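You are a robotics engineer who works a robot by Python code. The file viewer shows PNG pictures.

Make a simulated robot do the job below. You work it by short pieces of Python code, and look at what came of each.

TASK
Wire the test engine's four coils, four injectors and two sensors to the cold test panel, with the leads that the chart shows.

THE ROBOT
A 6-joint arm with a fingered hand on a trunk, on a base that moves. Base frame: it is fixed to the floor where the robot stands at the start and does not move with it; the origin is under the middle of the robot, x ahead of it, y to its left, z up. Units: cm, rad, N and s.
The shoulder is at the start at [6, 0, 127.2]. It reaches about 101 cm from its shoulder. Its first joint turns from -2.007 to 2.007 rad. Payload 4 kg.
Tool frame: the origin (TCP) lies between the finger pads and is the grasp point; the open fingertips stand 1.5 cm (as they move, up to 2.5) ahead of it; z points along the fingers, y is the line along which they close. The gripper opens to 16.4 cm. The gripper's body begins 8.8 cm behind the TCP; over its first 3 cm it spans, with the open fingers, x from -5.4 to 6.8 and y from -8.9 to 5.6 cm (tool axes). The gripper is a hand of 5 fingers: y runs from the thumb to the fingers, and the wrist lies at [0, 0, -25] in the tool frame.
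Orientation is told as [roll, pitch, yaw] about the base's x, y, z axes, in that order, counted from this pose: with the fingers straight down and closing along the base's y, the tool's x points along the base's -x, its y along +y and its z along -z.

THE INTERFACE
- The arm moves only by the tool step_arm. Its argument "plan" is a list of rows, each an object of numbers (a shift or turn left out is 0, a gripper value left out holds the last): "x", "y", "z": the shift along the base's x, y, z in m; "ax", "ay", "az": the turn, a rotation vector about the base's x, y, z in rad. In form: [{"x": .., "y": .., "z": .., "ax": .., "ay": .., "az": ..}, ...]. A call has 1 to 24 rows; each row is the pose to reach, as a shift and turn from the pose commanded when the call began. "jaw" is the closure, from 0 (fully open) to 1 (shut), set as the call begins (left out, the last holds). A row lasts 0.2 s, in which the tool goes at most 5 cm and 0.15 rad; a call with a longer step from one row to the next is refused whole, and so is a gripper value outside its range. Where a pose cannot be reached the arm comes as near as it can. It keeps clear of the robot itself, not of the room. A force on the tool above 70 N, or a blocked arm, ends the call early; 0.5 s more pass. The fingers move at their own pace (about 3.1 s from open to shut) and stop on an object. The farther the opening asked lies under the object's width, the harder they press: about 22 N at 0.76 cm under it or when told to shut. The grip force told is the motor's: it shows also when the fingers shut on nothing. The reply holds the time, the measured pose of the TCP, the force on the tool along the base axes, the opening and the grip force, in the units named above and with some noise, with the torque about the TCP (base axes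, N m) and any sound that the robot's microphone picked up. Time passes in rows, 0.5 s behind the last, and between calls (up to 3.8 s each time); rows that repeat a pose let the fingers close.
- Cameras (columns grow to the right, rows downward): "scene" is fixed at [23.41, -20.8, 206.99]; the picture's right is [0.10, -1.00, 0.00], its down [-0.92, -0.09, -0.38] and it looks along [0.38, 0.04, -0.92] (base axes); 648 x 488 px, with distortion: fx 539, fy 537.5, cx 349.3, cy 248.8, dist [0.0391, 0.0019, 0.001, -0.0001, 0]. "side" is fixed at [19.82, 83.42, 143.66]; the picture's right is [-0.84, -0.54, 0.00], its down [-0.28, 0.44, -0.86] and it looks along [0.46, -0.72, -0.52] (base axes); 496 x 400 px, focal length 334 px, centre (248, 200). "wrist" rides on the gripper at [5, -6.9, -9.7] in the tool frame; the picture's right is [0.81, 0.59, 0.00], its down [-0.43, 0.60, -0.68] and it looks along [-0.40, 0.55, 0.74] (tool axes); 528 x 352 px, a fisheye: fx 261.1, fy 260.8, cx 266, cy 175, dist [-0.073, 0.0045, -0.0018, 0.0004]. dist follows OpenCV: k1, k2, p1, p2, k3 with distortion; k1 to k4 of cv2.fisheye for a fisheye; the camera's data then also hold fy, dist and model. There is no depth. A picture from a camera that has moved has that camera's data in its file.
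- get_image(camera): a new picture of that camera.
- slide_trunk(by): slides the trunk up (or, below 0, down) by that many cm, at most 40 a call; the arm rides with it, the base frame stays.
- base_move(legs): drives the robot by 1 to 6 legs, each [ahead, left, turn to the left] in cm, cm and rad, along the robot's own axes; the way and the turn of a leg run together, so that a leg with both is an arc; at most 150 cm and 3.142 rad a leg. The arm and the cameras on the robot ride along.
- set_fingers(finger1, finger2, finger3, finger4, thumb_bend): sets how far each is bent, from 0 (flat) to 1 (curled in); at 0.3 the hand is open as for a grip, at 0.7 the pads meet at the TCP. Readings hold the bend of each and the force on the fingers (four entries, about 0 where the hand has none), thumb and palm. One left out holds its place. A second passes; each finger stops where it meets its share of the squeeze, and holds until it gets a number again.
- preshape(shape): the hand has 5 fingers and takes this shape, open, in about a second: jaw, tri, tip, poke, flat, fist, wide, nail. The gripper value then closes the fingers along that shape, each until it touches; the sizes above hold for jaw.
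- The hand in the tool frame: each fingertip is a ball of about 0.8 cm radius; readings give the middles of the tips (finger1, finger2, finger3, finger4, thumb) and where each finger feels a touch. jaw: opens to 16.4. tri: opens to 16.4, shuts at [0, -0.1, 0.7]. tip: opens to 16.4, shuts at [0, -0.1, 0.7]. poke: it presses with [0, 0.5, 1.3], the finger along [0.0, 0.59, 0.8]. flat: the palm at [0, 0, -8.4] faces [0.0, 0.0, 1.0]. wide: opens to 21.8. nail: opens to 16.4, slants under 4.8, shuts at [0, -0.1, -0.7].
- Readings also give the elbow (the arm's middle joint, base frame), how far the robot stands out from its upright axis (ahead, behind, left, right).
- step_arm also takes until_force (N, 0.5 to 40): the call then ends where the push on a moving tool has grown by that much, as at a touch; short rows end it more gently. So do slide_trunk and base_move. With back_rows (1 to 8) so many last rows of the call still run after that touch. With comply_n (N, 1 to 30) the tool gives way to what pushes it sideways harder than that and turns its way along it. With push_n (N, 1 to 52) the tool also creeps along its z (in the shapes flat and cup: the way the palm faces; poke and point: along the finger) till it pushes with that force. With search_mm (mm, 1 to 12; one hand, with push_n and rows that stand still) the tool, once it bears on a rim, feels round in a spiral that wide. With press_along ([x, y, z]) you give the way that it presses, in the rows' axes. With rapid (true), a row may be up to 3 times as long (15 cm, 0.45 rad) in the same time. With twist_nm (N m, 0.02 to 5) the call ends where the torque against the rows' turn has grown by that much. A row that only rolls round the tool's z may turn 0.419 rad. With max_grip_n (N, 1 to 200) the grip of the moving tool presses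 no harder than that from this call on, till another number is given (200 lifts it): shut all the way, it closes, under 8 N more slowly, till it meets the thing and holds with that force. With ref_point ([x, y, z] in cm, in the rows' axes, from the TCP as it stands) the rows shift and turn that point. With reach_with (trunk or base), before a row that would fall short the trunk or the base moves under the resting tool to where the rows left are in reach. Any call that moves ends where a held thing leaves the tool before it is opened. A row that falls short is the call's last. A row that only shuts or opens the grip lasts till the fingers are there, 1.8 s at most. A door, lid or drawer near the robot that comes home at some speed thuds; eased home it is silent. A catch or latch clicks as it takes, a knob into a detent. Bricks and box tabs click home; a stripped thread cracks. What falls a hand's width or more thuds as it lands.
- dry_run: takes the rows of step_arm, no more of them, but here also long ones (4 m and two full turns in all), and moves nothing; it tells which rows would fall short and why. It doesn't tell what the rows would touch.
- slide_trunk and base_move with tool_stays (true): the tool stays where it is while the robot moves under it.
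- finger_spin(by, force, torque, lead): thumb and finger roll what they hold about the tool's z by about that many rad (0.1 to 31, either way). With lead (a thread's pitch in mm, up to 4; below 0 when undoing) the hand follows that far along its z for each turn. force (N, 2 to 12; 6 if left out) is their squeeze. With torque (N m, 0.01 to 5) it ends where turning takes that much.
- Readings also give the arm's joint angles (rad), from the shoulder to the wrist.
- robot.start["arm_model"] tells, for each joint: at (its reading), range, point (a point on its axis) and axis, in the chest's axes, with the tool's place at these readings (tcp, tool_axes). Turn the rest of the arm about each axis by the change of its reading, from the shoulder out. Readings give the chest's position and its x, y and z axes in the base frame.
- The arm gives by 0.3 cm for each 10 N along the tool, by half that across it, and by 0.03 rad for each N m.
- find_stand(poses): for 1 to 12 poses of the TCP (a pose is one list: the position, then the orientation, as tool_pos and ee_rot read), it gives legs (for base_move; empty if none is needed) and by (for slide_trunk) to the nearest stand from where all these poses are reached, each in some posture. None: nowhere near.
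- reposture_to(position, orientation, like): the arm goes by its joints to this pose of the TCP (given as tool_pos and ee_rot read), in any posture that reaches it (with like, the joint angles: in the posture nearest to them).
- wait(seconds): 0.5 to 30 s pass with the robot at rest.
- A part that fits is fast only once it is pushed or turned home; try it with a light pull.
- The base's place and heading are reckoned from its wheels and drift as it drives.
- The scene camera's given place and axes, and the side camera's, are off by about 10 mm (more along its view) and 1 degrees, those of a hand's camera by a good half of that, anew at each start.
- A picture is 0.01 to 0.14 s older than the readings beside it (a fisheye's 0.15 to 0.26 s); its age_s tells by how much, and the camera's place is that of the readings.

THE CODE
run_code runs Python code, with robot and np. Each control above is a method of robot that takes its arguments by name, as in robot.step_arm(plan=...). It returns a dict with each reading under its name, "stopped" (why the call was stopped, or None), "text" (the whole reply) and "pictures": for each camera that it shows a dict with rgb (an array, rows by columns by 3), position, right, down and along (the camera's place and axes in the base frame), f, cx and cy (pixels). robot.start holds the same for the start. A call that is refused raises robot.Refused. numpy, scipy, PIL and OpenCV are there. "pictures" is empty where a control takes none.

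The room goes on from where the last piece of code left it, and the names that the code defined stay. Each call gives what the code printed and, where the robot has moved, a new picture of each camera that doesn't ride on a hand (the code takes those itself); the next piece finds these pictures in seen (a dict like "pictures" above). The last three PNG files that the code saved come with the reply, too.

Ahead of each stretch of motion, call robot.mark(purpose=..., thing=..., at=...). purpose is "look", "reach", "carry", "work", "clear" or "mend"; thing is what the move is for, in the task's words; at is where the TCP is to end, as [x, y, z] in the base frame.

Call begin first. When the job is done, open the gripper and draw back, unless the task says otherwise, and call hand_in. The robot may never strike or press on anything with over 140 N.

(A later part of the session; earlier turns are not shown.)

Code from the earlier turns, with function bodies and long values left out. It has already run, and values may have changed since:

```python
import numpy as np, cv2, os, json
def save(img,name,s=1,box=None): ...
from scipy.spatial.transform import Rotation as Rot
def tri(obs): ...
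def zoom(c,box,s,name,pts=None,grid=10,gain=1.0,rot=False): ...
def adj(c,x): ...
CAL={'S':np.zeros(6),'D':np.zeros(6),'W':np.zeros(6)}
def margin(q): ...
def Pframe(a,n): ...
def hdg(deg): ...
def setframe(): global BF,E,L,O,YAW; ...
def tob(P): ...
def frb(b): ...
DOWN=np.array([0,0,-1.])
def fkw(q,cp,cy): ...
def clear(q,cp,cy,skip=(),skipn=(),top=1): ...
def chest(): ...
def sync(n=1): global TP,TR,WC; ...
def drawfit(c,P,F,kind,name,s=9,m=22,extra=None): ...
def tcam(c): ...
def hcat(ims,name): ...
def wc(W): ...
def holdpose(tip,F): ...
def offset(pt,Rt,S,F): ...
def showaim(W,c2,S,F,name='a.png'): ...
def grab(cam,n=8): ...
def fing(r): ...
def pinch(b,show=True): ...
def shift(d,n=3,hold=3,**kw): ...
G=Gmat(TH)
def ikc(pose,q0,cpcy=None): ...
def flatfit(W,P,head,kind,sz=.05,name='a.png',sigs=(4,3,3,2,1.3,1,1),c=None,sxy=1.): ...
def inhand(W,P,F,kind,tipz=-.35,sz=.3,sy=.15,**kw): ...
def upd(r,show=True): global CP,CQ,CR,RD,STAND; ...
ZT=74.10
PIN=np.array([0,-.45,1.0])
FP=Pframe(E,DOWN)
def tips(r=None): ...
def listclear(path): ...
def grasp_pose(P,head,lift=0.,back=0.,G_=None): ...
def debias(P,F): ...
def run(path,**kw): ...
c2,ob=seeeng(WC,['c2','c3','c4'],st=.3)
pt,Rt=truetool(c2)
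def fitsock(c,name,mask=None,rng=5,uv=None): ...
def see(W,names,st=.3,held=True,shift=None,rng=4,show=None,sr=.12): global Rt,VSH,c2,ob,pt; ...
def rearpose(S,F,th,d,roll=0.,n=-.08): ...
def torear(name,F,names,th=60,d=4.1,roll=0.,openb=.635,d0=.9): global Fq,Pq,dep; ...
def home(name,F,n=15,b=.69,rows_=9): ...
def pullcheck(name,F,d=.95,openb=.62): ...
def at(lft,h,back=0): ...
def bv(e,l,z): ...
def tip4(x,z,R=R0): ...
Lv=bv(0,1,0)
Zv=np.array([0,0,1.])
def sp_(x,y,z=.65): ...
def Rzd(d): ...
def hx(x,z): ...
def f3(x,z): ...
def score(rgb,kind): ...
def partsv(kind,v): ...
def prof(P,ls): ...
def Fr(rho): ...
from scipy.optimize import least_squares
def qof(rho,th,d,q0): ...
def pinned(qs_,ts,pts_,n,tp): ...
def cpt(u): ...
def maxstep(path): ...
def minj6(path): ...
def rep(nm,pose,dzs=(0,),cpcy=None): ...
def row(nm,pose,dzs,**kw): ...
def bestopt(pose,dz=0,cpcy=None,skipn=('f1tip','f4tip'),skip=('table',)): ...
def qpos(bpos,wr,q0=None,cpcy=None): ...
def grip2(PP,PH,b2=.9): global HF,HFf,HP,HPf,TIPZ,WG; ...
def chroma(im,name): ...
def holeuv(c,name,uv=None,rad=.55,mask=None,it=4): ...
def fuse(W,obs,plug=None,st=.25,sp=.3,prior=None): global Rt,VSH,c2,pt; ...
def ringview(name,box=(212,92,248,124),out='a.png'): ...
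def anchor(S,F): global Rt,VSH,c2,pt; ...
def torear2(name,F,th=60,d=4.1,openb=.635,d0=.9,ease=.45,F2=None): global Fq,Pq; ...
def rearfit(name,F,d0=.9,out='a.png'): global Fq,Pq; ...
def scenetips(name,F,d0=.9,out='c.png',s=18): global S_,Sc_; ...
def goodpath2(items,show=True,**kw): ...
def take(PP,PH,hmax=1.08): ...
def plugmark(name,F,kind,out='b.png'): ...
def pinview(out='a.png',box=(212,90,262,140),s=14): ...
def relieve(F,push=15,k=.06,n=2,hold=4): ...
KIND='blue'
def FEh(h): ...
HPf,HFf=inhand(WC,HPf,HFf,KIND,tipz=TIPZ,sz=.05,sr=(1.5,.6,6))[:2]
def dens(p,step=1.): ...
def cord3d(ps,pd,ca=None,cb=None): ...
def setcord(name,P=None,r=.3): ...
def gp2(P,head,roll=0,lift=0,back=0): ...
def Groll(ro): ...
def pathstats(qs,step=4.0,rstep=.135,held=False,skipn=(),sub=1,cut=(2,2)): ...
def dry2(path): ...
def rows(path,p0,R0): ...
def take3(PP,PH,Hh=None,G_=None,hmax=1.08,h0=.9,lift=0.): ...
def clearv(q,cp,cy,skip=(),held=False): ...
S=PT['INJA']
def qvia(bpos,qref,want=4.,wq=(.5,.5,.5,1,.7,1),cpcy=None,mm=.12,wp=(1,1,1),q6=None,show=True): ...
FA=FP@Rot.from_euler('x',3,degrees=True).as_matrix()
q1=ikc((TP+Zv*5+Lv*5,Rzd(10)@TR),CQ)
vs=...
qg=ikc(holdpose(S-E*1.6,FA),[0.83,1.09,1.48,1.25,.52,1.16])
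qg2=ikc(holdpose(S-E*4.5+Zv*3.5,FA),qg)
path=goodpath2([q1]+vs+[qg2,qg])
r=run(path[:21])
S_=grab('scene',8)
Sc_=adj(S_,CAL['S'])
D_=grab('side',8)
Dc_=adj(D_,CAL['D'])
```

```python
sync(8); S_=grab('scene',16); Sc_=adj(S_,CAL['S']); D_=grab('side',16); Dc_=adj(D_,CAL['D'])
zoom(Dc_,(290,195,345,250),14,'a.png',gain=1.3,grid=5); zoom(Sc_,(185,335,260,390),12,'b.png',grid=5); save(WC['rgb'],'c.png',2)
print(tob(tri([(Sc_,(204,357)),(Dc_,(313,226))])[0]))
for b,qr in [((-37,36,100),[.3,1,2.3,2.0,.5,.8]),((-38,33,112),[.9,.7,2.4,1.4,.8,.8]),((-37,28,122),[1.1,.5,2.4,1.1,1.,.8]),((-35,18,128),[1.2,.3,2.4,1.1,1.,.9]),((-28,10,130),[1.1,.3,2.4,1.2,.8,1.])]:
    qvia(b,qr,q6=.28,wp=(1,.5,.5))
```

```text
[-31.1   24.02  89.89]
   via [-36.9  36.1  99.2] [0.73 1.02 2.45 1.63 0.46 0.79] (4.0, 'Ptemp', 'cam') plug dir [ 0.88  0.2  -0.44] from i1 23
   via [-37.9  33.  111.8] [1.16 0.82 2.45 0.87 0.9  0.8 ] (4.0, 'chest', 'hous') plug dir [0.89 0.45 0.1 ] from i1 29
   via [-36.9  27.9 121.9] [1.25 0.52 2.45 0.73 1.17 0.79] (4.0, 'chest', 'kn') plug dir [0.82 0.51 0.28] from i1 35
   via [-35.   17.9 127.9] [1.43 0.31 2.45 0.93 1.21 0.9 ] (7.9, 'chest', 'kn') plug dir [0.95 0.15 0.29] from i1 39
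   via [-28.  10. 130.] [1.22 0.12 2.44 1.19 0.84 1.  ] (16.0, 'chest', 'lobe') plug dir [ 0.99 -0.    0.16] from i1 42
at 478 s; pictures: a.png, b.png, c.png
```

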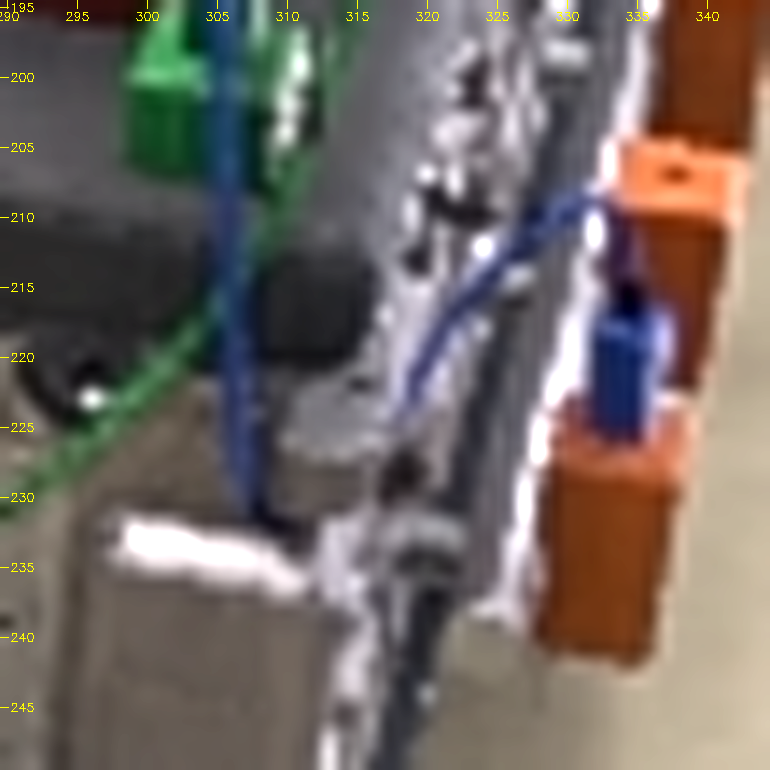

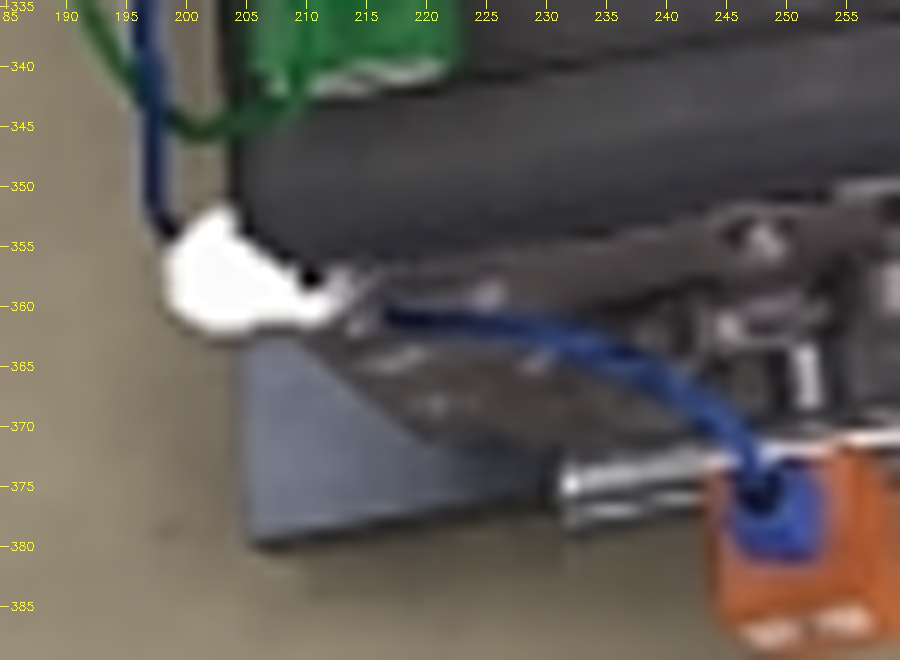

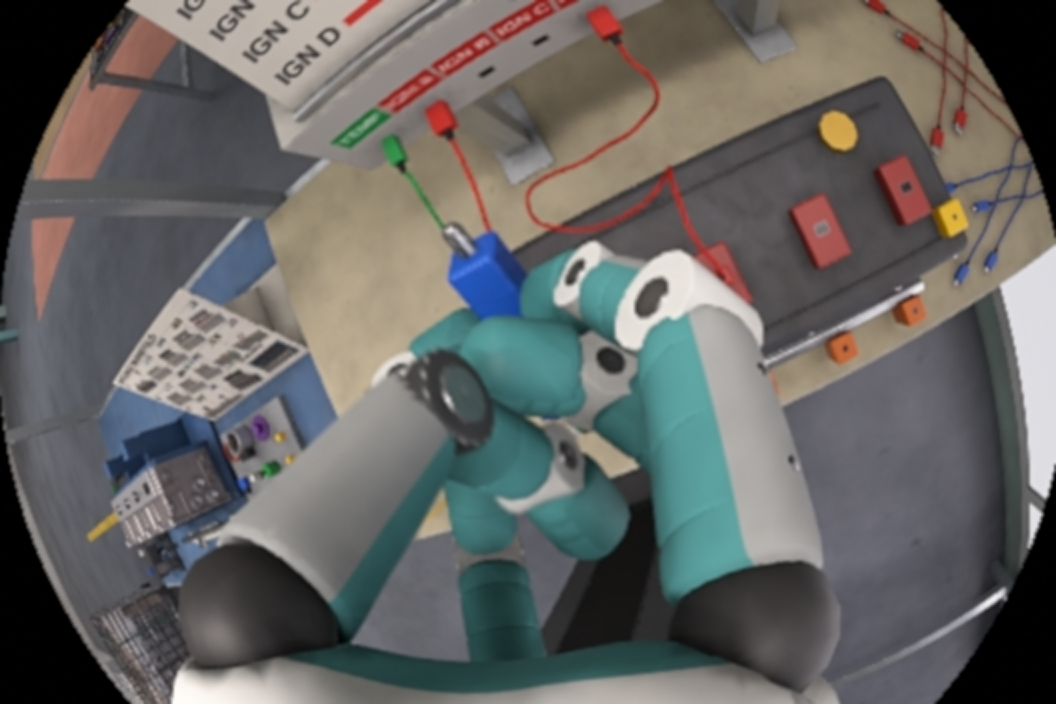

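```python
pin0=tips().mean(0)
for a in (25,40):
    Rp=Rot.from_rotvec(HFf[:,1]*np.radians(a)).as_matrix(); P1=pin0+Rp@(HPf-pin0); F1=Rp@HFf
    Px,Fx=inhand(WC,P1,F1,KIND,tipz=TIPZ,sz=.3,sr=(4,15,6))[:2]
drawfit(tcam(WC),Px,Fx,KIND,'a.png',7)
PP=frb(np.array([-8.5,38.,ZT+.65])); HH=YAW+15
vs=[qvia(b,qr,q6=.28,wp=(.5,.5,.5)) for b,qr in [((-25,25,123),[.8,.3,2.3,1.3,.6,.8]),((-22,37,111),[.4,.6,2.3,1.7,.7,.5]),((-15,42,95),[.2,1,2.2,2.4,.6,.15])]]
qg=ikc(grasp_pose(PP,HH,1.0),[0.18,1.7,1.53,2.79,.69,-.05]); pg=grasp_pose(PP,HH+5,6,1.5); qg2=ikc((pg[0]+Lv*2.5,pg[1]),qg); print(qg2,qg)
path=goodpath2(vs+[qg2,qg])
if path: listclear(path)
```

```text
in hand: shift [ 0.21  0.18 -0.36] roll,pitch,yaw [ 2.6 39.   6.8] sd [0.01, 0.04, 0.08, 0.99, 1.01, 0.66] cost 50 co [-0.6, 0.0] tips [[-0.55, 1.13, -0.15], [-0.82, -1.28, -0.17]]
in hand: shift [ 0.2   0.19 -0.39] roll,pitch,yaw [ 2.8 39.   6.7] sd [0.03, 0.04, 0.07, 0.99, 0.99, 0.6] cost 50 co [-0.68, 0.0] tips [[-0.56, 1.12, -0.13], [-0.83, -1.29, -0.14]]
   via [-24.8  24.9 122.9] [0.94 0.35 2.45 1.11 0.92 0.8 ] (12.4, 'chest', 'wrist') plug dir [0.86 0.48 0.16] from i1 37
   via [-21.9  37.  110.9] [0.54 0.68 2.45 1.61 0.72 0.5 ] (12.0, 'red1~24', 'f2pip') plug dir [0.83 0.55 0.05] from i1 34
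   via [-15.  42.  95.] [0.15 1.11 2.14 2.4  0.6  0.15] (8.6, 'red1~18', 'f2pip') plug dir [ 0.89  0.45 -0.11] from i1 35
[ 0.13  1.53  1.78  2.75  0.76 -0.11] [ 0.14  1.67  1.59  2.79  0.73 -0.07]
rows 20 margin 0.07 dq 0.18 q end [ 0.14  1.67  1.59  2.79  0.73 -0.07] min clear [(1.1, 'red1~17', 'hous', 19), (2.1, 'red1~17', 'hous', 18)] end (1.1, 'red1~17', 'hous', 19)
   way [[-22, 12, 129], [-23, 18, 127], [-25, 25, 123], [-23, 30, 118], [-22, 35, 112], [-21, 40, 106], [-17, 42, 100], [-14, 41, 93], [-12, 40, 85], [-10, 38, 78]] min|j6| 0.595 dry True
0 [-22.  12. 129.] [0.96 0.11 2.43 1.23 0.6  1.  ] [(17.5, 'chest', 'wrist'), (22.3, 'ch1', 'f1tip')]
2 [-23.  18. 127.] [0.95 0.19 2.43 1.14 0.78 0.94] [(15.7, 'chest', 'wrist'), (22.1, 'ch1', 'f1tip')]
4 [-25.  25. 123.] [0.94 0.34 2.44 1.1  0.92 0.81] [(12.8, 'chest', 'wrist'), (18.9, 'red1~25', 'f1tip')]
6 [-23.  30. 118.] [0.79 0.5  2.44 1.27 0.84 0.67] [(11.3, 'chest', 'wrist'), (14.4, 'red1~25', 'f2pip')]
8 [-22.  35. 112.] [0.59 0.64 2.44 1.53 0.74 0.54] [(11.9, 'red1~24', 'f2pip'), (12.1, 'chest', 'wrist')]
10 [-21.  40. 106.] [0.4  0.8  2.4  1.84 0.67 0.4 ] [(11.6, 'red1~22', 'f2pip'), (11.7, 'red1~23', 'f2pip')]
12 [-17.  42. 100.] [0.22 0.97 2.26 2.19 0.61 0.25] [(10.4, 'red1~19', 'f2pip'), (10.5, 'red1~22', 'kn')]
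14 [-14.  41.  93.] [0.14 1.18 2.09 2.47 0.61 0.1 ] [(7.4, 'red1~17', 'f2pip'), (7.4, 'red1~18', 'f2pp')]
16 [-12.  40.  85.] [ 0.13  1.41  1.9   2.68  0.73 -0.07] [(4.1, 'red1~17', 'kn'), (4.5, 'red1~16', 'kn')]
18 [-10.  38.  78.] [ 0.14  1.63  1.66  2.78  0.74 -0.09] [(2.1, 'red1~17', 'hous'), (2.3, 'green~12', 'kn')]
at 478 s; pictures: scene, side, a.png
```

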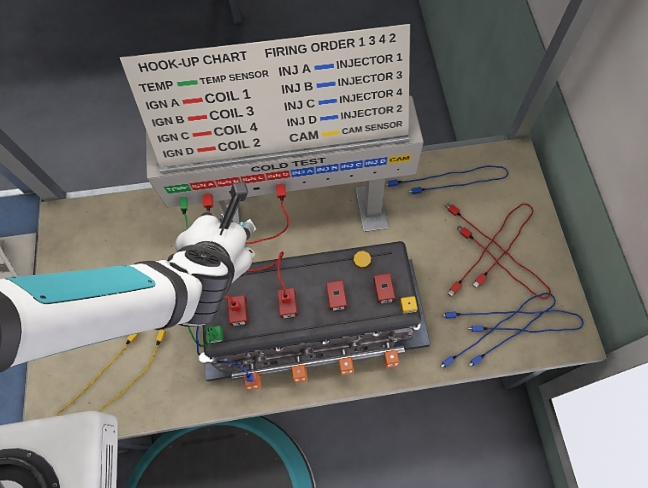

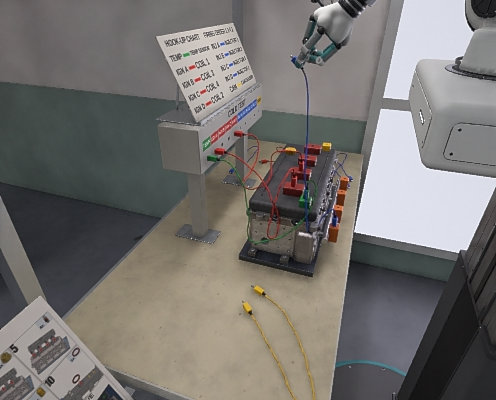

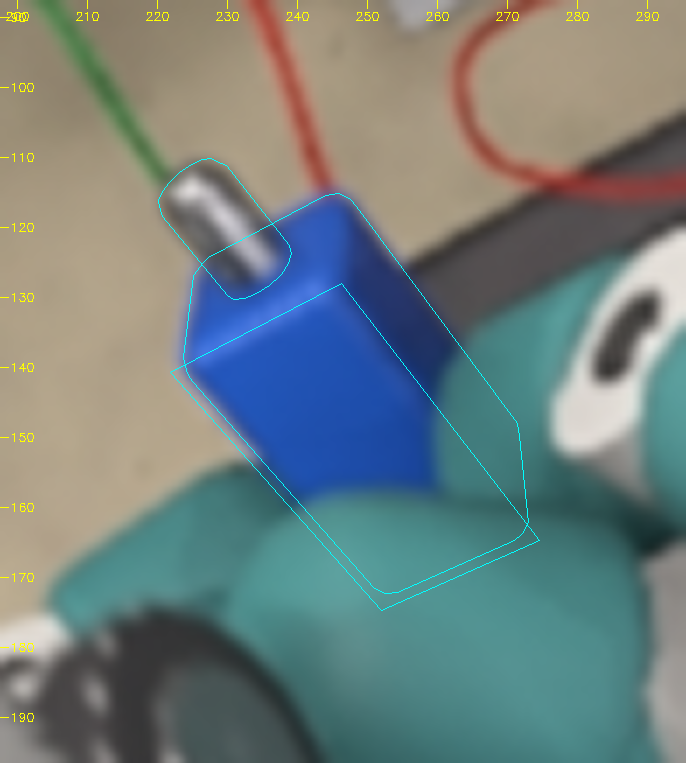

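```python
robot.mark(purpose='mend',thing='blue lead: cord caught under the engine boss, plug tipped; back to the bench to free it and grip anew',at=grasp_pose(PP,HH)[0].round(1).tolist())
r=run(path+[grasp_pose(PP,HH,.5),grasp_pose(PP,HH,.15),grasp_pose(PP,HH,0.05)]); fing(r); sync(8)
print((tips()@TR.T+TP)[:,2]-ZT)
S_=grab('scene',8); Sc_=adj(S_,CAL['S']); D_=grab('side',8); Dc_=adj(D_,CAL['D'])
zoom(Dc_,(190,170,370,330),5,'a.png'); zoom(Sc_,(110,240,290,420),5,'b.png'); save(WC['rgb'],'c.png',2)
```

```text
t=483.3 q [ 0.13  1.69  1.57  2.79  0.72 -0.07] stop:  ['touch: [[0.7, -0.21, 0.45], -, -, [-0.7, -0.38, 0.38], -]']
   err [0.   0.3  0.11] [0.22 0.12 0.27] bench [-9.63 37.97 75.64]
   bend 0.7 0.69 f1 [ 1.23 -0.13  0.72] f4 [-1.21 -0.48  0.68] forces [8.2, 0.0, 0.1, 8.4, 0.1, 0.0] F bench [ 2.4 -1.1  4.9]
[1.02 1.27]
at 483 s; pictures: scene, side, a.png, b.png, c.png
```

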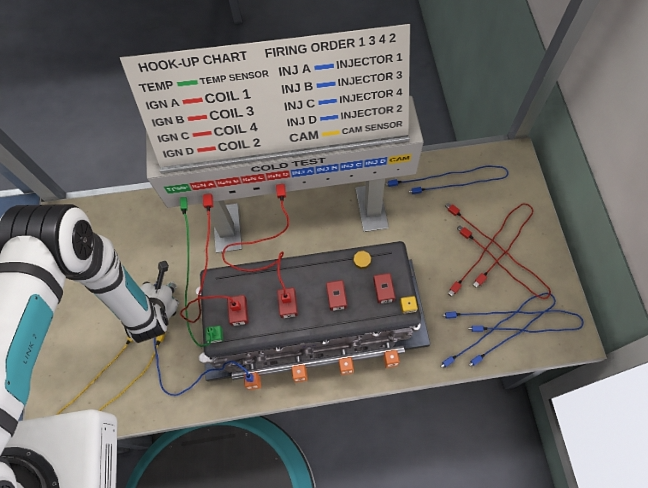

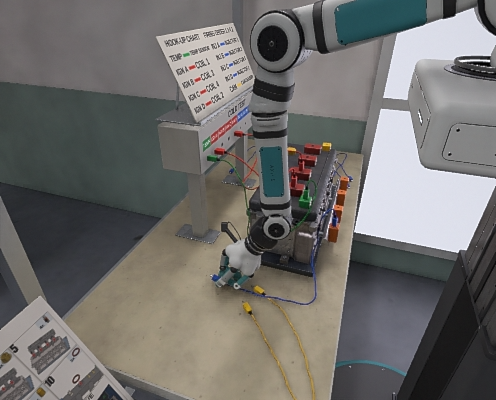

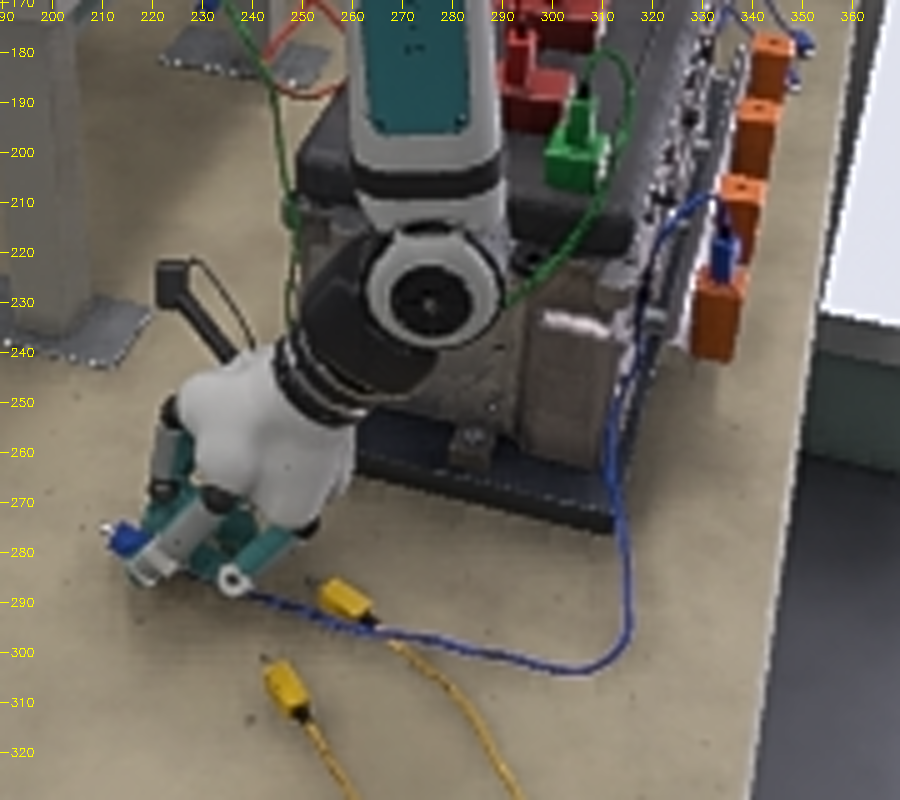

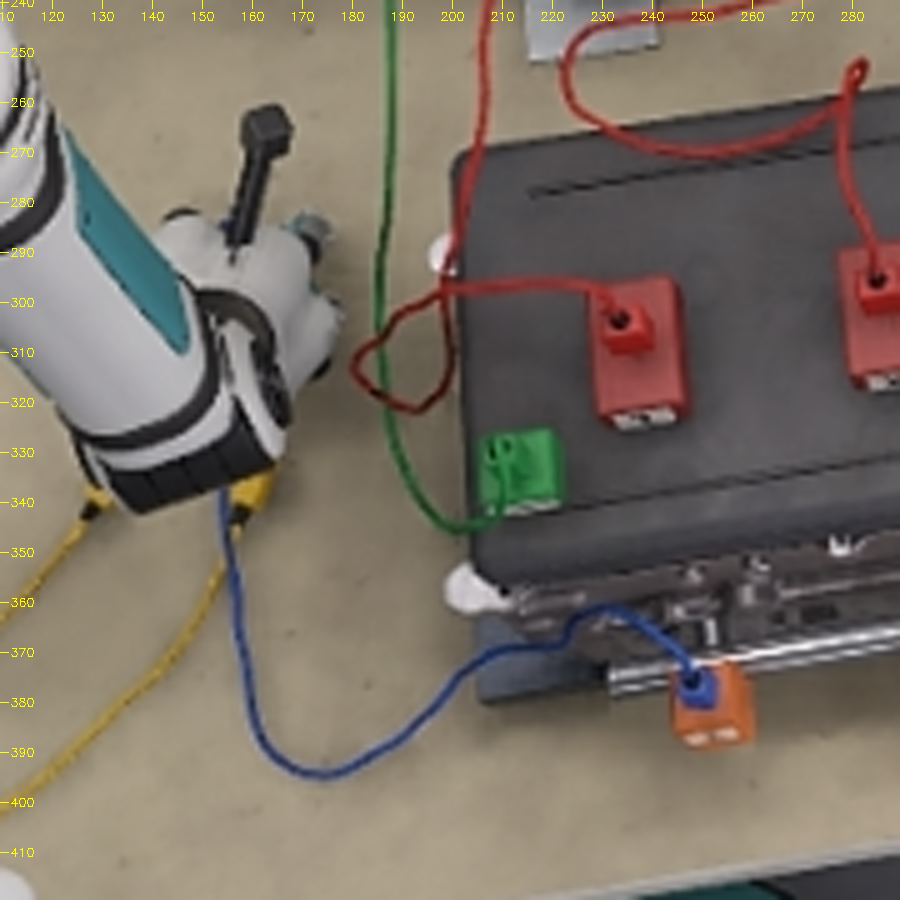

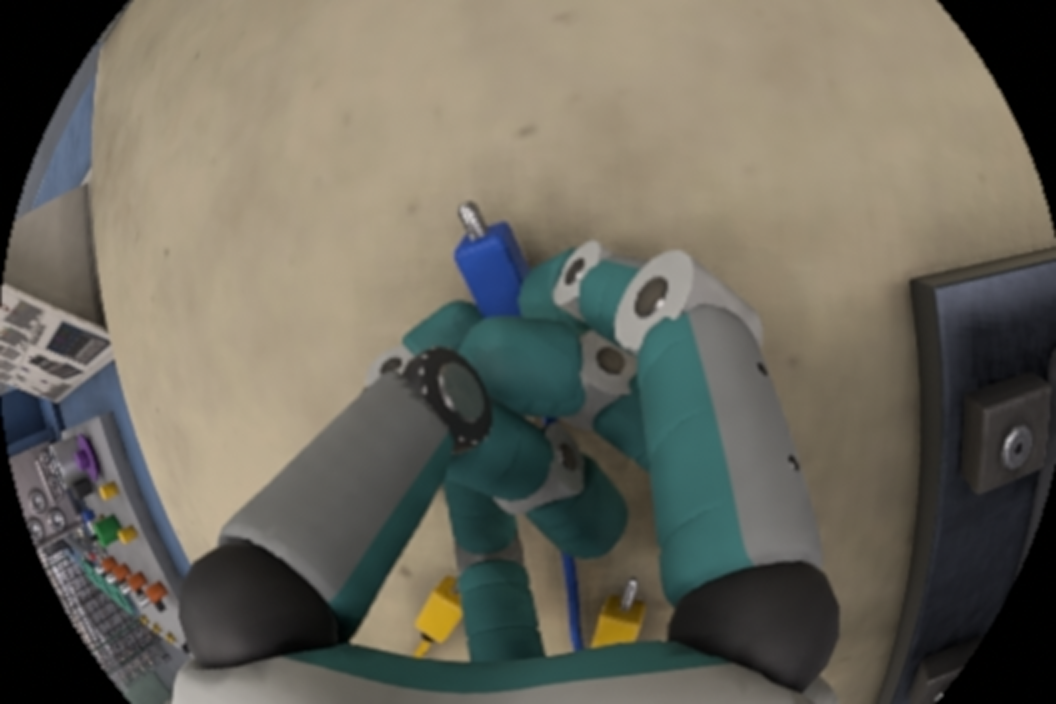

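```python
pinch(.635); sync(10)
c=wc(WC); save(WC['rgb'],'c.png',2)
P0=TP+TR@(PIN+G@[.9,0,.3]); PP,PH=flatfit(WC,P0,HH-5,KIND)
F=Pframe(hdg(PH),DOWN); t=tips()@TR.T+TP; print(((t-PP)@F).round(2),t[:,2]-ZT)
```

```text
t=484.4 q [ 0.13  1.7   1.57  2.79  0.72 -0.07] stop:  
   bend 0.63 0.63 f1 [ 2.17 -0.65  0.89] f4 [-2.19 -0.63  0.99] forces [0.0, 0.1, 0.0, 0.1, 0.0, 0.1] F bench [ 0.1 -0.1  0.6]
flat: bench [-8.25 38.33 74.76] head 16.5 (bench 2.7) moved [-0.29 -0.32  0.01 -7.27] sd [0.01 0.02 0.05 0.43] cost 31
[[ 0.07  2.07 -0.47]
 [-0.85 -2.19 -0.4 ]] [1.13 1.06]
at 484 s; pictures: scene, side, c.png, a.png
```

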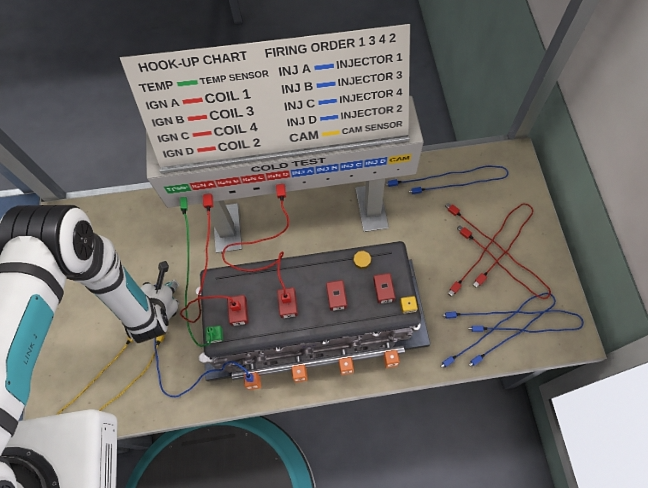

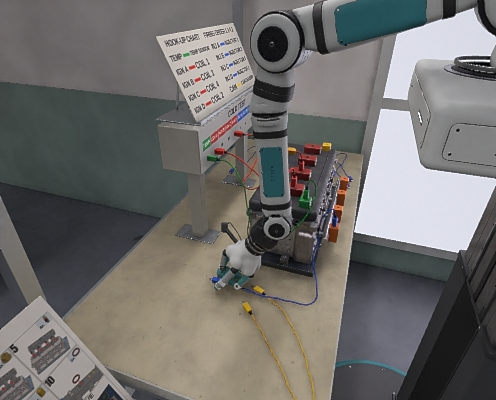

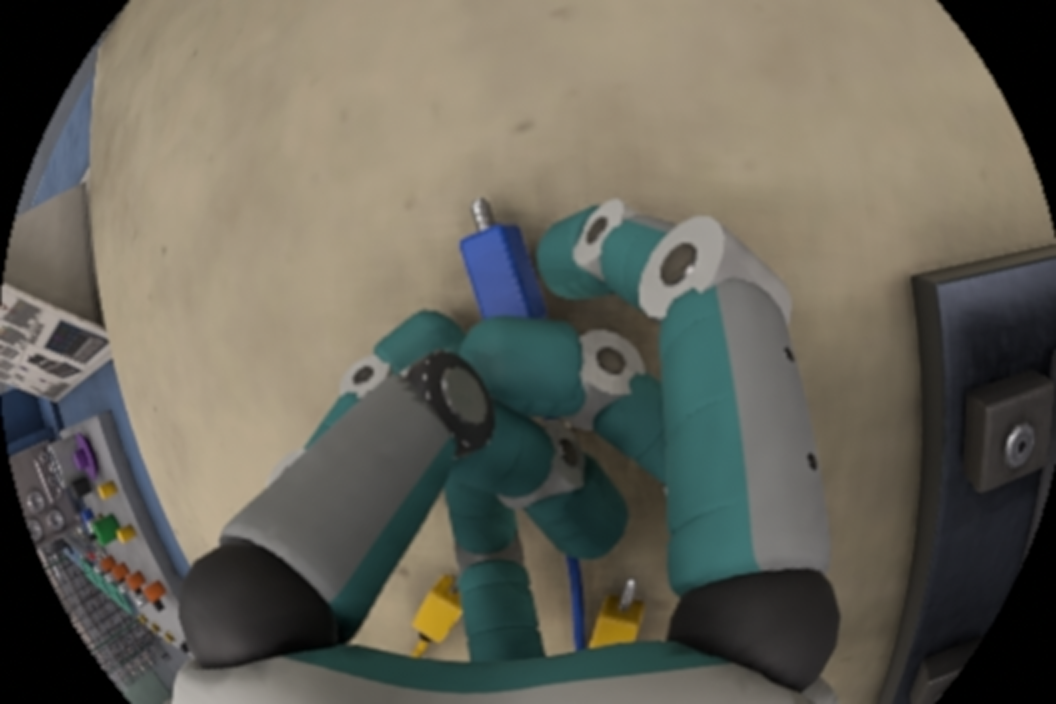

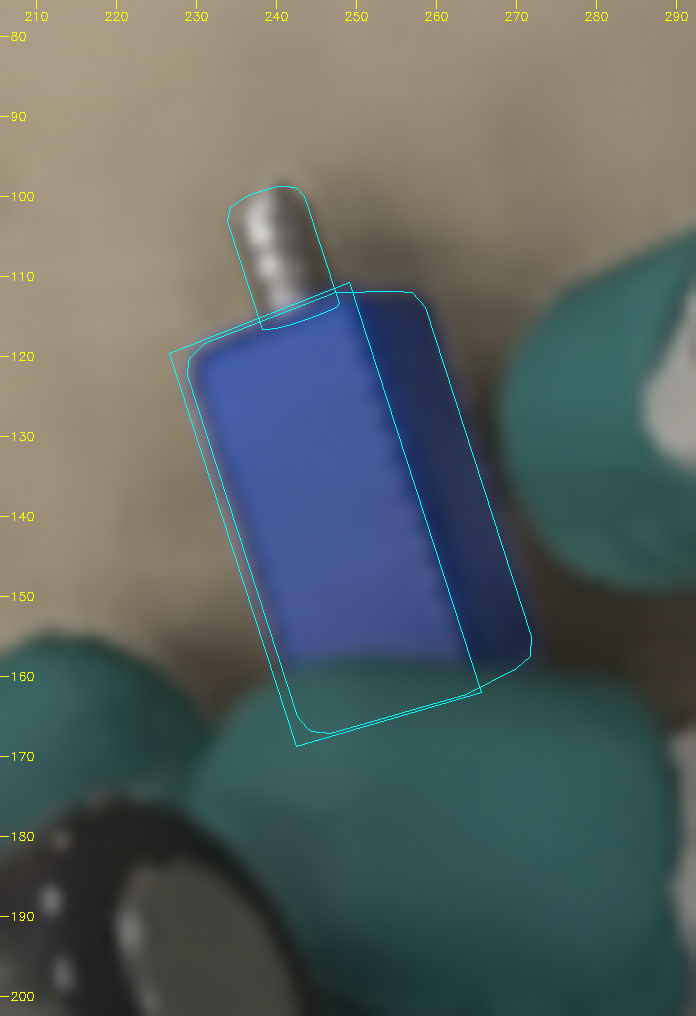

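```python
shift(F[:,0]*.5-Zv*.22,n=1,hold=1); sync(6); PP,PH=flatfit(WC,PP,PH,KIND,name=None)
grip2(PP,PH+3)
```

```text
t=484.9 q [ 0.13  1.7   1.55  2.79  0.71 -0.06] stop:  
   bend 0.63 0.63 f1 [ 2.17 -0.65  0.89] f4 [-2.11 -0.67  1.07] forces [0.0, 0.1, 0.1, 0.1, 0.0, 0.0] F bench [ 0.5 -0.6  0.3]
   bench [-9.1  38.04 75.23]
flat: bench [-7.94 38.15 74.72] head 16.2 (bench 2.4) moved [ 0.34 -0.1  -0.03 -0.3 ] sd [0.01 0.02 0.05 0.45] cost 31
t=486.1 q [ 0.13  1.7   1.55  2.79  0.71 -0.06] stop:  ['touch: [[0.8, -0.43, 0.51], -, -, [-0.62, -0.17, 0.46], -]']
   bend 0.68 0.69 f1 [ 1.45 -0.3   0.8 ] f4 [-1.2  -0.32  0.62] forces [5.5, 0.0, 0.0, 5.7, 0.1, 0.1] F bench [0.4 0.2 0.3]
t=487.0 q [ 0.13  1.7   1.55  2.79  0.71 -0.06] stop:  ['touch: [[0.86, -0.3, 0.49], -, -, [-0.6, -0.2, 0.43], -]']
   bend 0.68 0.7 f1 [ 1.24 -0.33  0.83] f4 [-1.16 -0.22  0.67] forces [7.7, 0.0, 0.0, 8.6, 0.0, 0.0] F bench [0.4 0.7 2. ]
   tips over bench [0.66 0.74] TIPZ -0.05
in hand: shift [-0.29  0.13 -0.02] roll,pitch,yaw [-2.2 -0.4  4.9] sd [0.01, 0.04, 0.07, 1.47, 1.17, 1.09] cost 46 co [-0.48, 0.0] tips [[0.19, 1.1, -0.01], [-0.2, -1.27, -0.17]]
at 487 s; pictures: scene, side, a.png
```

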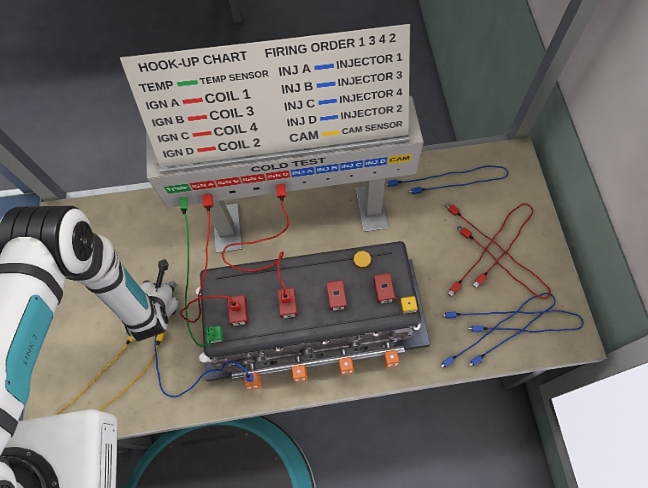

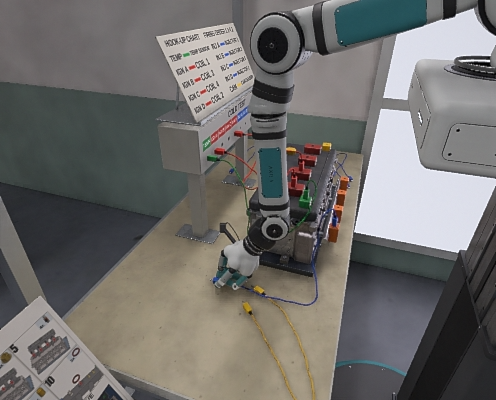

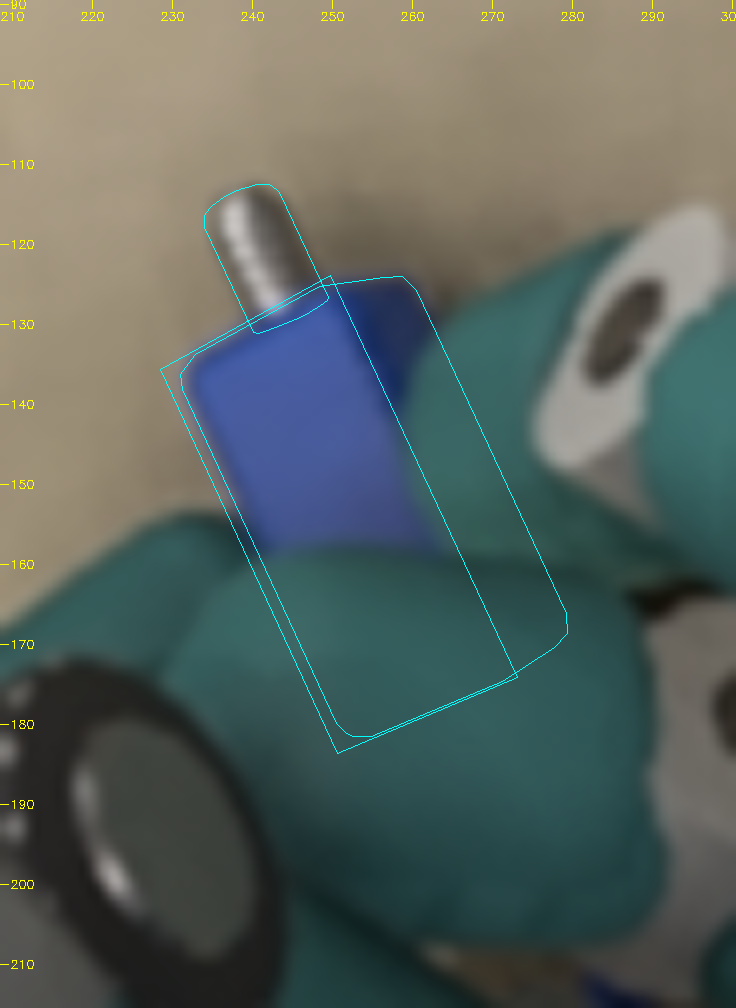

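```python
q1=ikc((TP+Zv*5+Lv*3.5-E*2,Rzd(8)@TR),CQ)
vs=[qvia(b,qr,q6=.28,wp=(1,.5,.5)) for b,qr in [((-24,43,89),[.15,1.2,2.2,2.3,.55,.2]),((-37,37,100),[.6,1,2.4,1.6,.5,.6]),((-38,32,113),[1.1,.8,2.4,1.,.9,.8]),((-37,25,123),[1.25,.5,2.4,.8,1.1,.8]),((-34,15,129),[1.3,.3,2.4,1.0,1.1,.9]),((-26,8,129),[1.1,.2,2.4,1.2,.7,1.]),((-14,1,121),[.8,.6,1.9,1.3,.4,1.1])]]
qg=ikc(holdpose(S-E*1.6,FA),[0.83,1.09,1.48,1.25,.52,1.16]); qg2=ikc(holdpose(S-E*4.5+Zv*3.5,FA),qg); print(q1,qg2,qg)
path=goodpath2([q1]+vs+[qg2,qg])
if path: listclear(path)
```

```text
via [-24.  43.  89.] [0.17 1.26 2.13 2.3  0.54 0.2 ] (7.9, 'red1~17', 'f1pp') plug dir [ 0.83  0.49 -0.27] from i1 30
   via [-37.   37.   99.9] [0.73 1.01 2.45 1.54 0.49 0.6 ] (5.1, 'chest', 'wrist') plug dir [ 0.85  0.42 -0.31] from i1 24
   via [-38.   32.  112.9] [1.21 0.79 2.45 0.85 0.94 0.8 ] (4.0, 'chest', 'hous') plug dir [0.9  0.42 0.13] from i1 29
   via [-37.  25. 123.] [1.33 0.47 2.45 0.76 1.17 0.8 ] (4.3, 'chest', 'kn') plug dir [0.87 0.43 0.26] from i1 35
   via [-34.  15. 129.] [1.42 0.22 2.45 0.98 1.13 0.9 ] (10.0, 'chest', 'kn') plug dir [0.96 0.14 0.25] from i1 40
   via [-26.   8. 129.] [1.14 0.15 2.4  1.2  0.7  1.  ] (17.7, 'chest', 'wrist') plug dir [1.   0.01 0.09] from i1 42
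   via [-14.   1. 121.] [0.89 0.52 2.05 1.29 0.41 1.1 ] (13.0, 'panel', 'f4tip') plug dir [ 1.   -0.05 -0.02] from i1 42
[ 0.09  1.56  1.74  2.72  0.75 -0.11] [0.9  0.98 1.59 1.18 0.61 1.16] [0.87 1.1  1.47 1.19 0.59 1.19]
rows 34 margin 0.10 dq 0.23 q end [0.87 1.1  1.47 1.19 0.59 1.19] min clear [(1.1, 'PIGND', 'f4dip', 33), (1.5, 'PIGND', 'f4tip', 32)] end (1.1, 'PIGND', 'f4dip', 33)
   way [[-9, 39, 77], [-17, 43, 85], [-27, 42, 91], [-36, 39, 98], [-37, 34, 106], [-37, 30, 116], [-36, 22, 125], [-33, 13, 129], [-24, 7, 129], [-15, 2, 122], [-9, -1, 113], [-5, -3, 106]] min|j6| 0.417 dry True
0 [-9. 39. 77.] [ 0.12  1.66  1.61  2.76  0.72 -0.08] [(1.7, 'table', 'f4tip'), (2.1, 'red1~17', 'hous')]
2 [-14.  42.  83.] [ 0.11  1.48  1.85  2.63  0.71 -0.07] [(5.2, 'red1~17', 'lobe'), (5.3, 'red1~16', 'lobe')]
4 [-20.  43.  86.] [0.14 1.33 2.03 2.43 0.58 0.11] [(6.6, 'red1~17', 'kn'), (6.8, 'red1~18', 'kn')]
6 [-27.  42.  91.] [0.23 1.21 2.2  2.17 0.52 0.28] [(8.4, 'red1~17', 'f1pip'), (8.7, 'red1~18', 'f1pp')]
8 [-33.  40.  95.] [0.43 1.12 2.34 1.9  0.5  0.44] [(7.8, 'red1~22', 'cam'), (8.0, 'loop2', 'cam')]
10 [-37.  37. 100.] [0.74 1.01 2.44 1.5  0.49 0.62] [(5.1, 'chest', 'wrist'), (6.1, 'Ptemp', 'cam')]
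12 [-37.  34. 106.] [1.02 0.91 2.44 1.1  0.69 0.75] [(3.4, 'chest', 'wrist'), (9.3, 'Ptemp', 'cam')]
14 [-38.  32. 113.] [1.21 0.79 2.44 0.84 0.95 0.8 ] [(4.3, 'chest', 'hous'), (13.2, 'Ptemp', 'f1pip')]
16 [-37.  28. 120.] [1.29 0.6  2.44 0.77 1.12 0.8 ] [(3.5, 'chest', 'kn'), (17.5, 'Ptemp', 'f1tip')]
18 [-36.  22. 125.] [1.36 0.38 2.44 0.79 1.17 0.82] [(6.0, 'chest', 'kn'), (21.5, 'Ptemp', 'f1tip')]
20 [-34.  16. 128.] [1.41 0.25 2.44 0.94 1.14 0.88] [(9.4, 'chest', 'kn'), (25.4, 'Ptemp', 'f1tip')]
22 [-30.  11. 129.] [1.29 0.17 2.43 1.11 0.92 0.96] [(14.6, 'chest', 'kn'), (25.7, 'Pc2', 'f1tip')]
24 [-24.   7. 129.] [1.08 0.17 2.36 1.23 0.62 1.02] [(18.7, 'chest', 'wrist'), (24.2, 'ch1', 'f4tip')]
26 [-18.   4. 125.] [0.94 0.35 2.2  1.28 0.46 1.07] [(17.4, 'ch1', 'f4tip'), (18.1, 'panel', 'f4tip')]
28 [-13.   0. 120.] [0.89 0.57 2.   1.29 0.42 1.11] [(11.8, 'panel', 'f4tip'), (12.4, 'ch1', 'f4tip')]
30 [ -9.  -1. 113.] [0.9  0.83 1.74 1.21 0.55 1.14] [(7.0, 'PIGND', 'f4tip'), (7.1, 'panel', 'f1tip')]
32 [ -6.  -3. 107.] [0.88 1.06 1.51 1.18 0.6  1.18] [(1.5, 'PIGND', 'f4tip'), (2.7, 'CIGND', 'f4tip')]
at 487 s; pictures: scene, side
```

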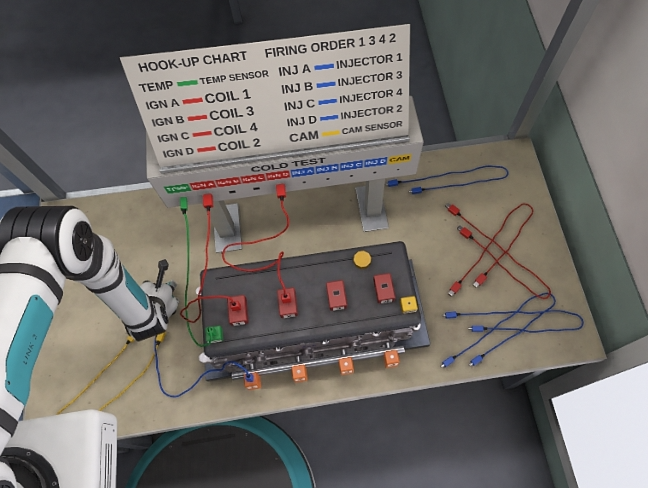

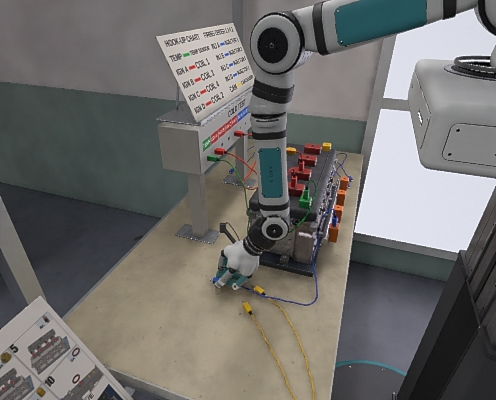

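```python
robot.mark(purpose='carry',thing='blue lead, second plug to INJ A',at=holdpose(S+E*.9,FA)[0].round(1).tolist())
r=run(path[:22]); fing(r); rest=path[22:]
S_=grab('scene',4); Sc_=adj(S_,CAL['S']); D_=grab('side',4); Dc_=adj(D_,CAL['D'])
zoom(Dc_,(240,40,420,290),4,'a.png'); zoom(Sc_,(150,230,350,430),4,'b.png')
```

```text
t=492.5 q [1.4  0.2  2.46 1.04 1.07 0.91] stop:  ['touch: [[0.85, -0.21, 0.46], -, -, [-0.57, -0.1, 0.38], -]']
   err [-0.56  0.15 -0.3 ] [ 0.18 -0.12 -0.22] bench [-33.18  13.46 128.94]
   bend 0.68 0.7 f1 [ 1.27 -0.15  0.82] f4 [-1.2  -0.09  0.69] forces [7.2, 0.1, 0.0, 7.0, 0.1, 0.0] F bench [-0.4  0.4  0.1]
at 493 s; pictures: scene, side, a.png, b.png
```

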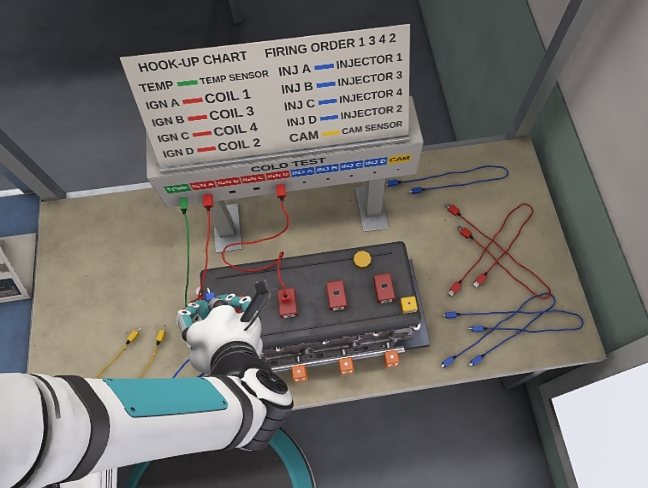

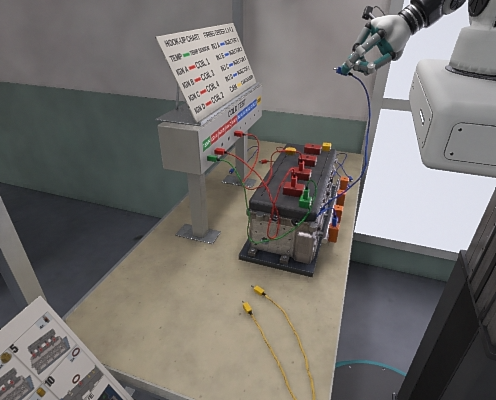

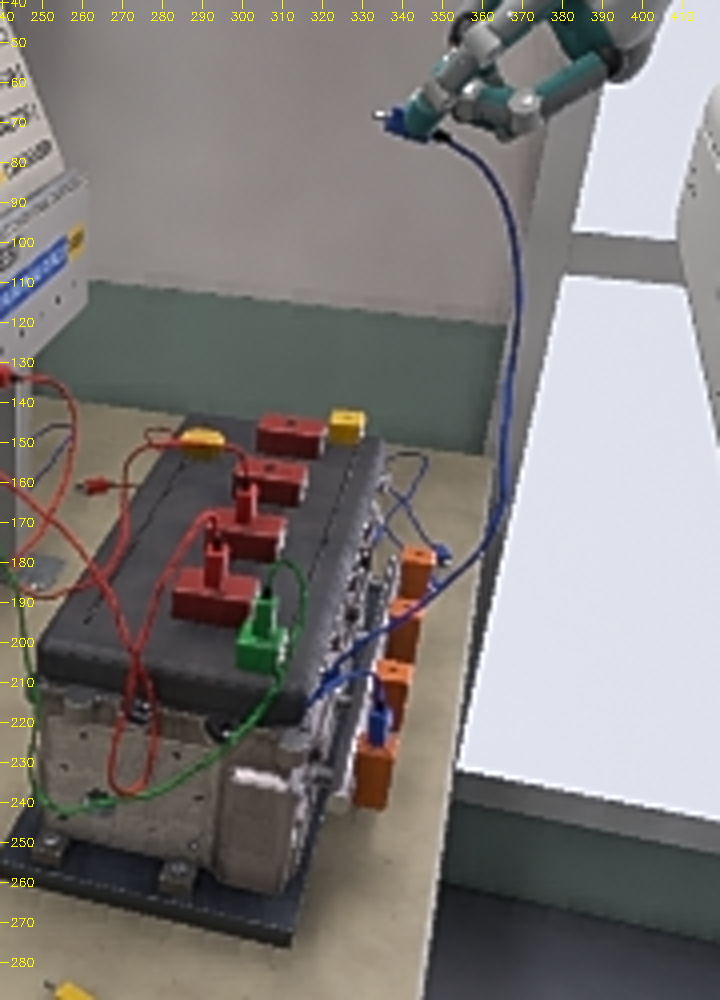

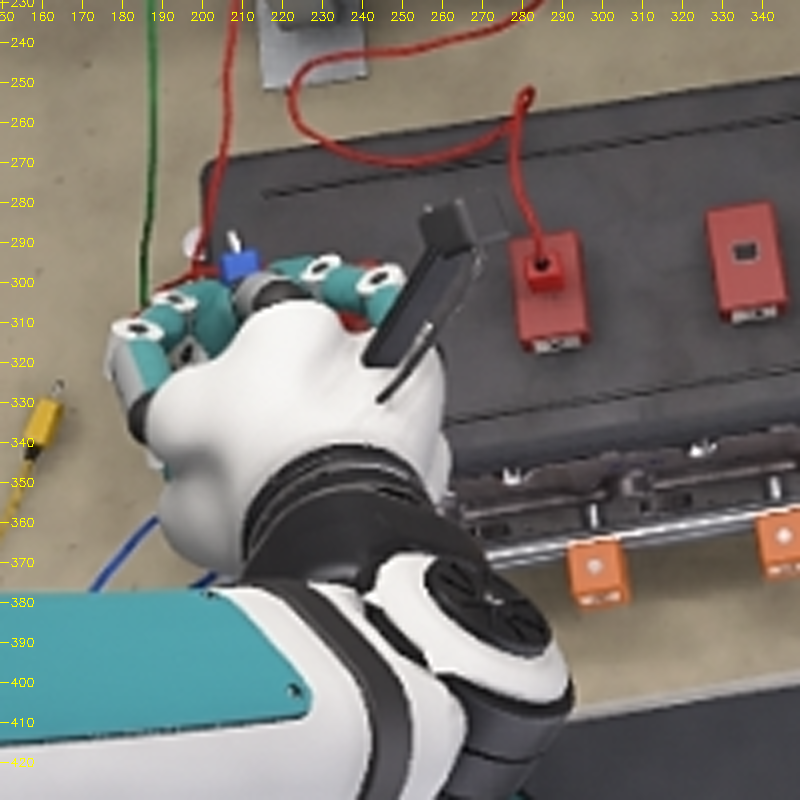

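```python
r=run(rest); fing(r); sync(10)
HPf,HFf=inhand(WC,HPf,HFf,KIND,tipz=TIPZ,sz=.05,sr=(1.5,1.5,6))[:2]; HP,HF=debias(HPf,HFf)
save(WC['rgb'],'c.png',2)
S_=grab('scene',16); Sc_=adj(S_,CAL['S']); D_=grab('side',16); Dc_=adj(D_,CAL['D'])
fuse(WC,{},prior=[0,0,0]); offset(pt,Rt,S,FA); showaim(WC,c2,S,FA)
hcat([drawfit(Sc_,pt+Rt@HP,Rt@HF,KIND,None,12,22),drawfit(Dc_,pt+Rt@HP,Rt@HF,KIND,None,12,22)],'b.png')
```

```text
t=496.1 q [0.86 1.09 1.47 1.19 0.58 1.19] stop:  ['touch: [[0.79, -0.23, 0.47], -, -, [-0.61, -0.17, 0.33], -]']
   err [ 0.67 -0.17  0.43] [-0.34 -0.16  0.02] bench [ -3.91  -2.88 105.99]
   bend 0.69 0.7 f1 [ 1.27 -0.15  0.82] f4 [-1.11 -0.08  0.68] forces [7.0, 0.0, 0.0, 7.0, 0.1, 0.0] F bench [ 0.1 -0.5  0.1]
in hand: shift [-0.35  0.12  0.04] roll,pitch,yaw [-2.7  0.2  2.2] sd [0.01, 0.03, 0.05, 0.91, 1.02, 0.94] cost 55 co [-0.53, 0.0] tips [[0.04, 1.15, 0.04], [-0.19, -1.21, -0.15]]
   fused view shift [0. 0. 0.] sd [0.25 0.25 0.25] res []
tip from socket (along,side,down) [-1.05  0.19 -0.42] angles [-0.9  0.7 -2.7]
at 496 s; pictures: scene, side, c.png, a.png, b.png
```

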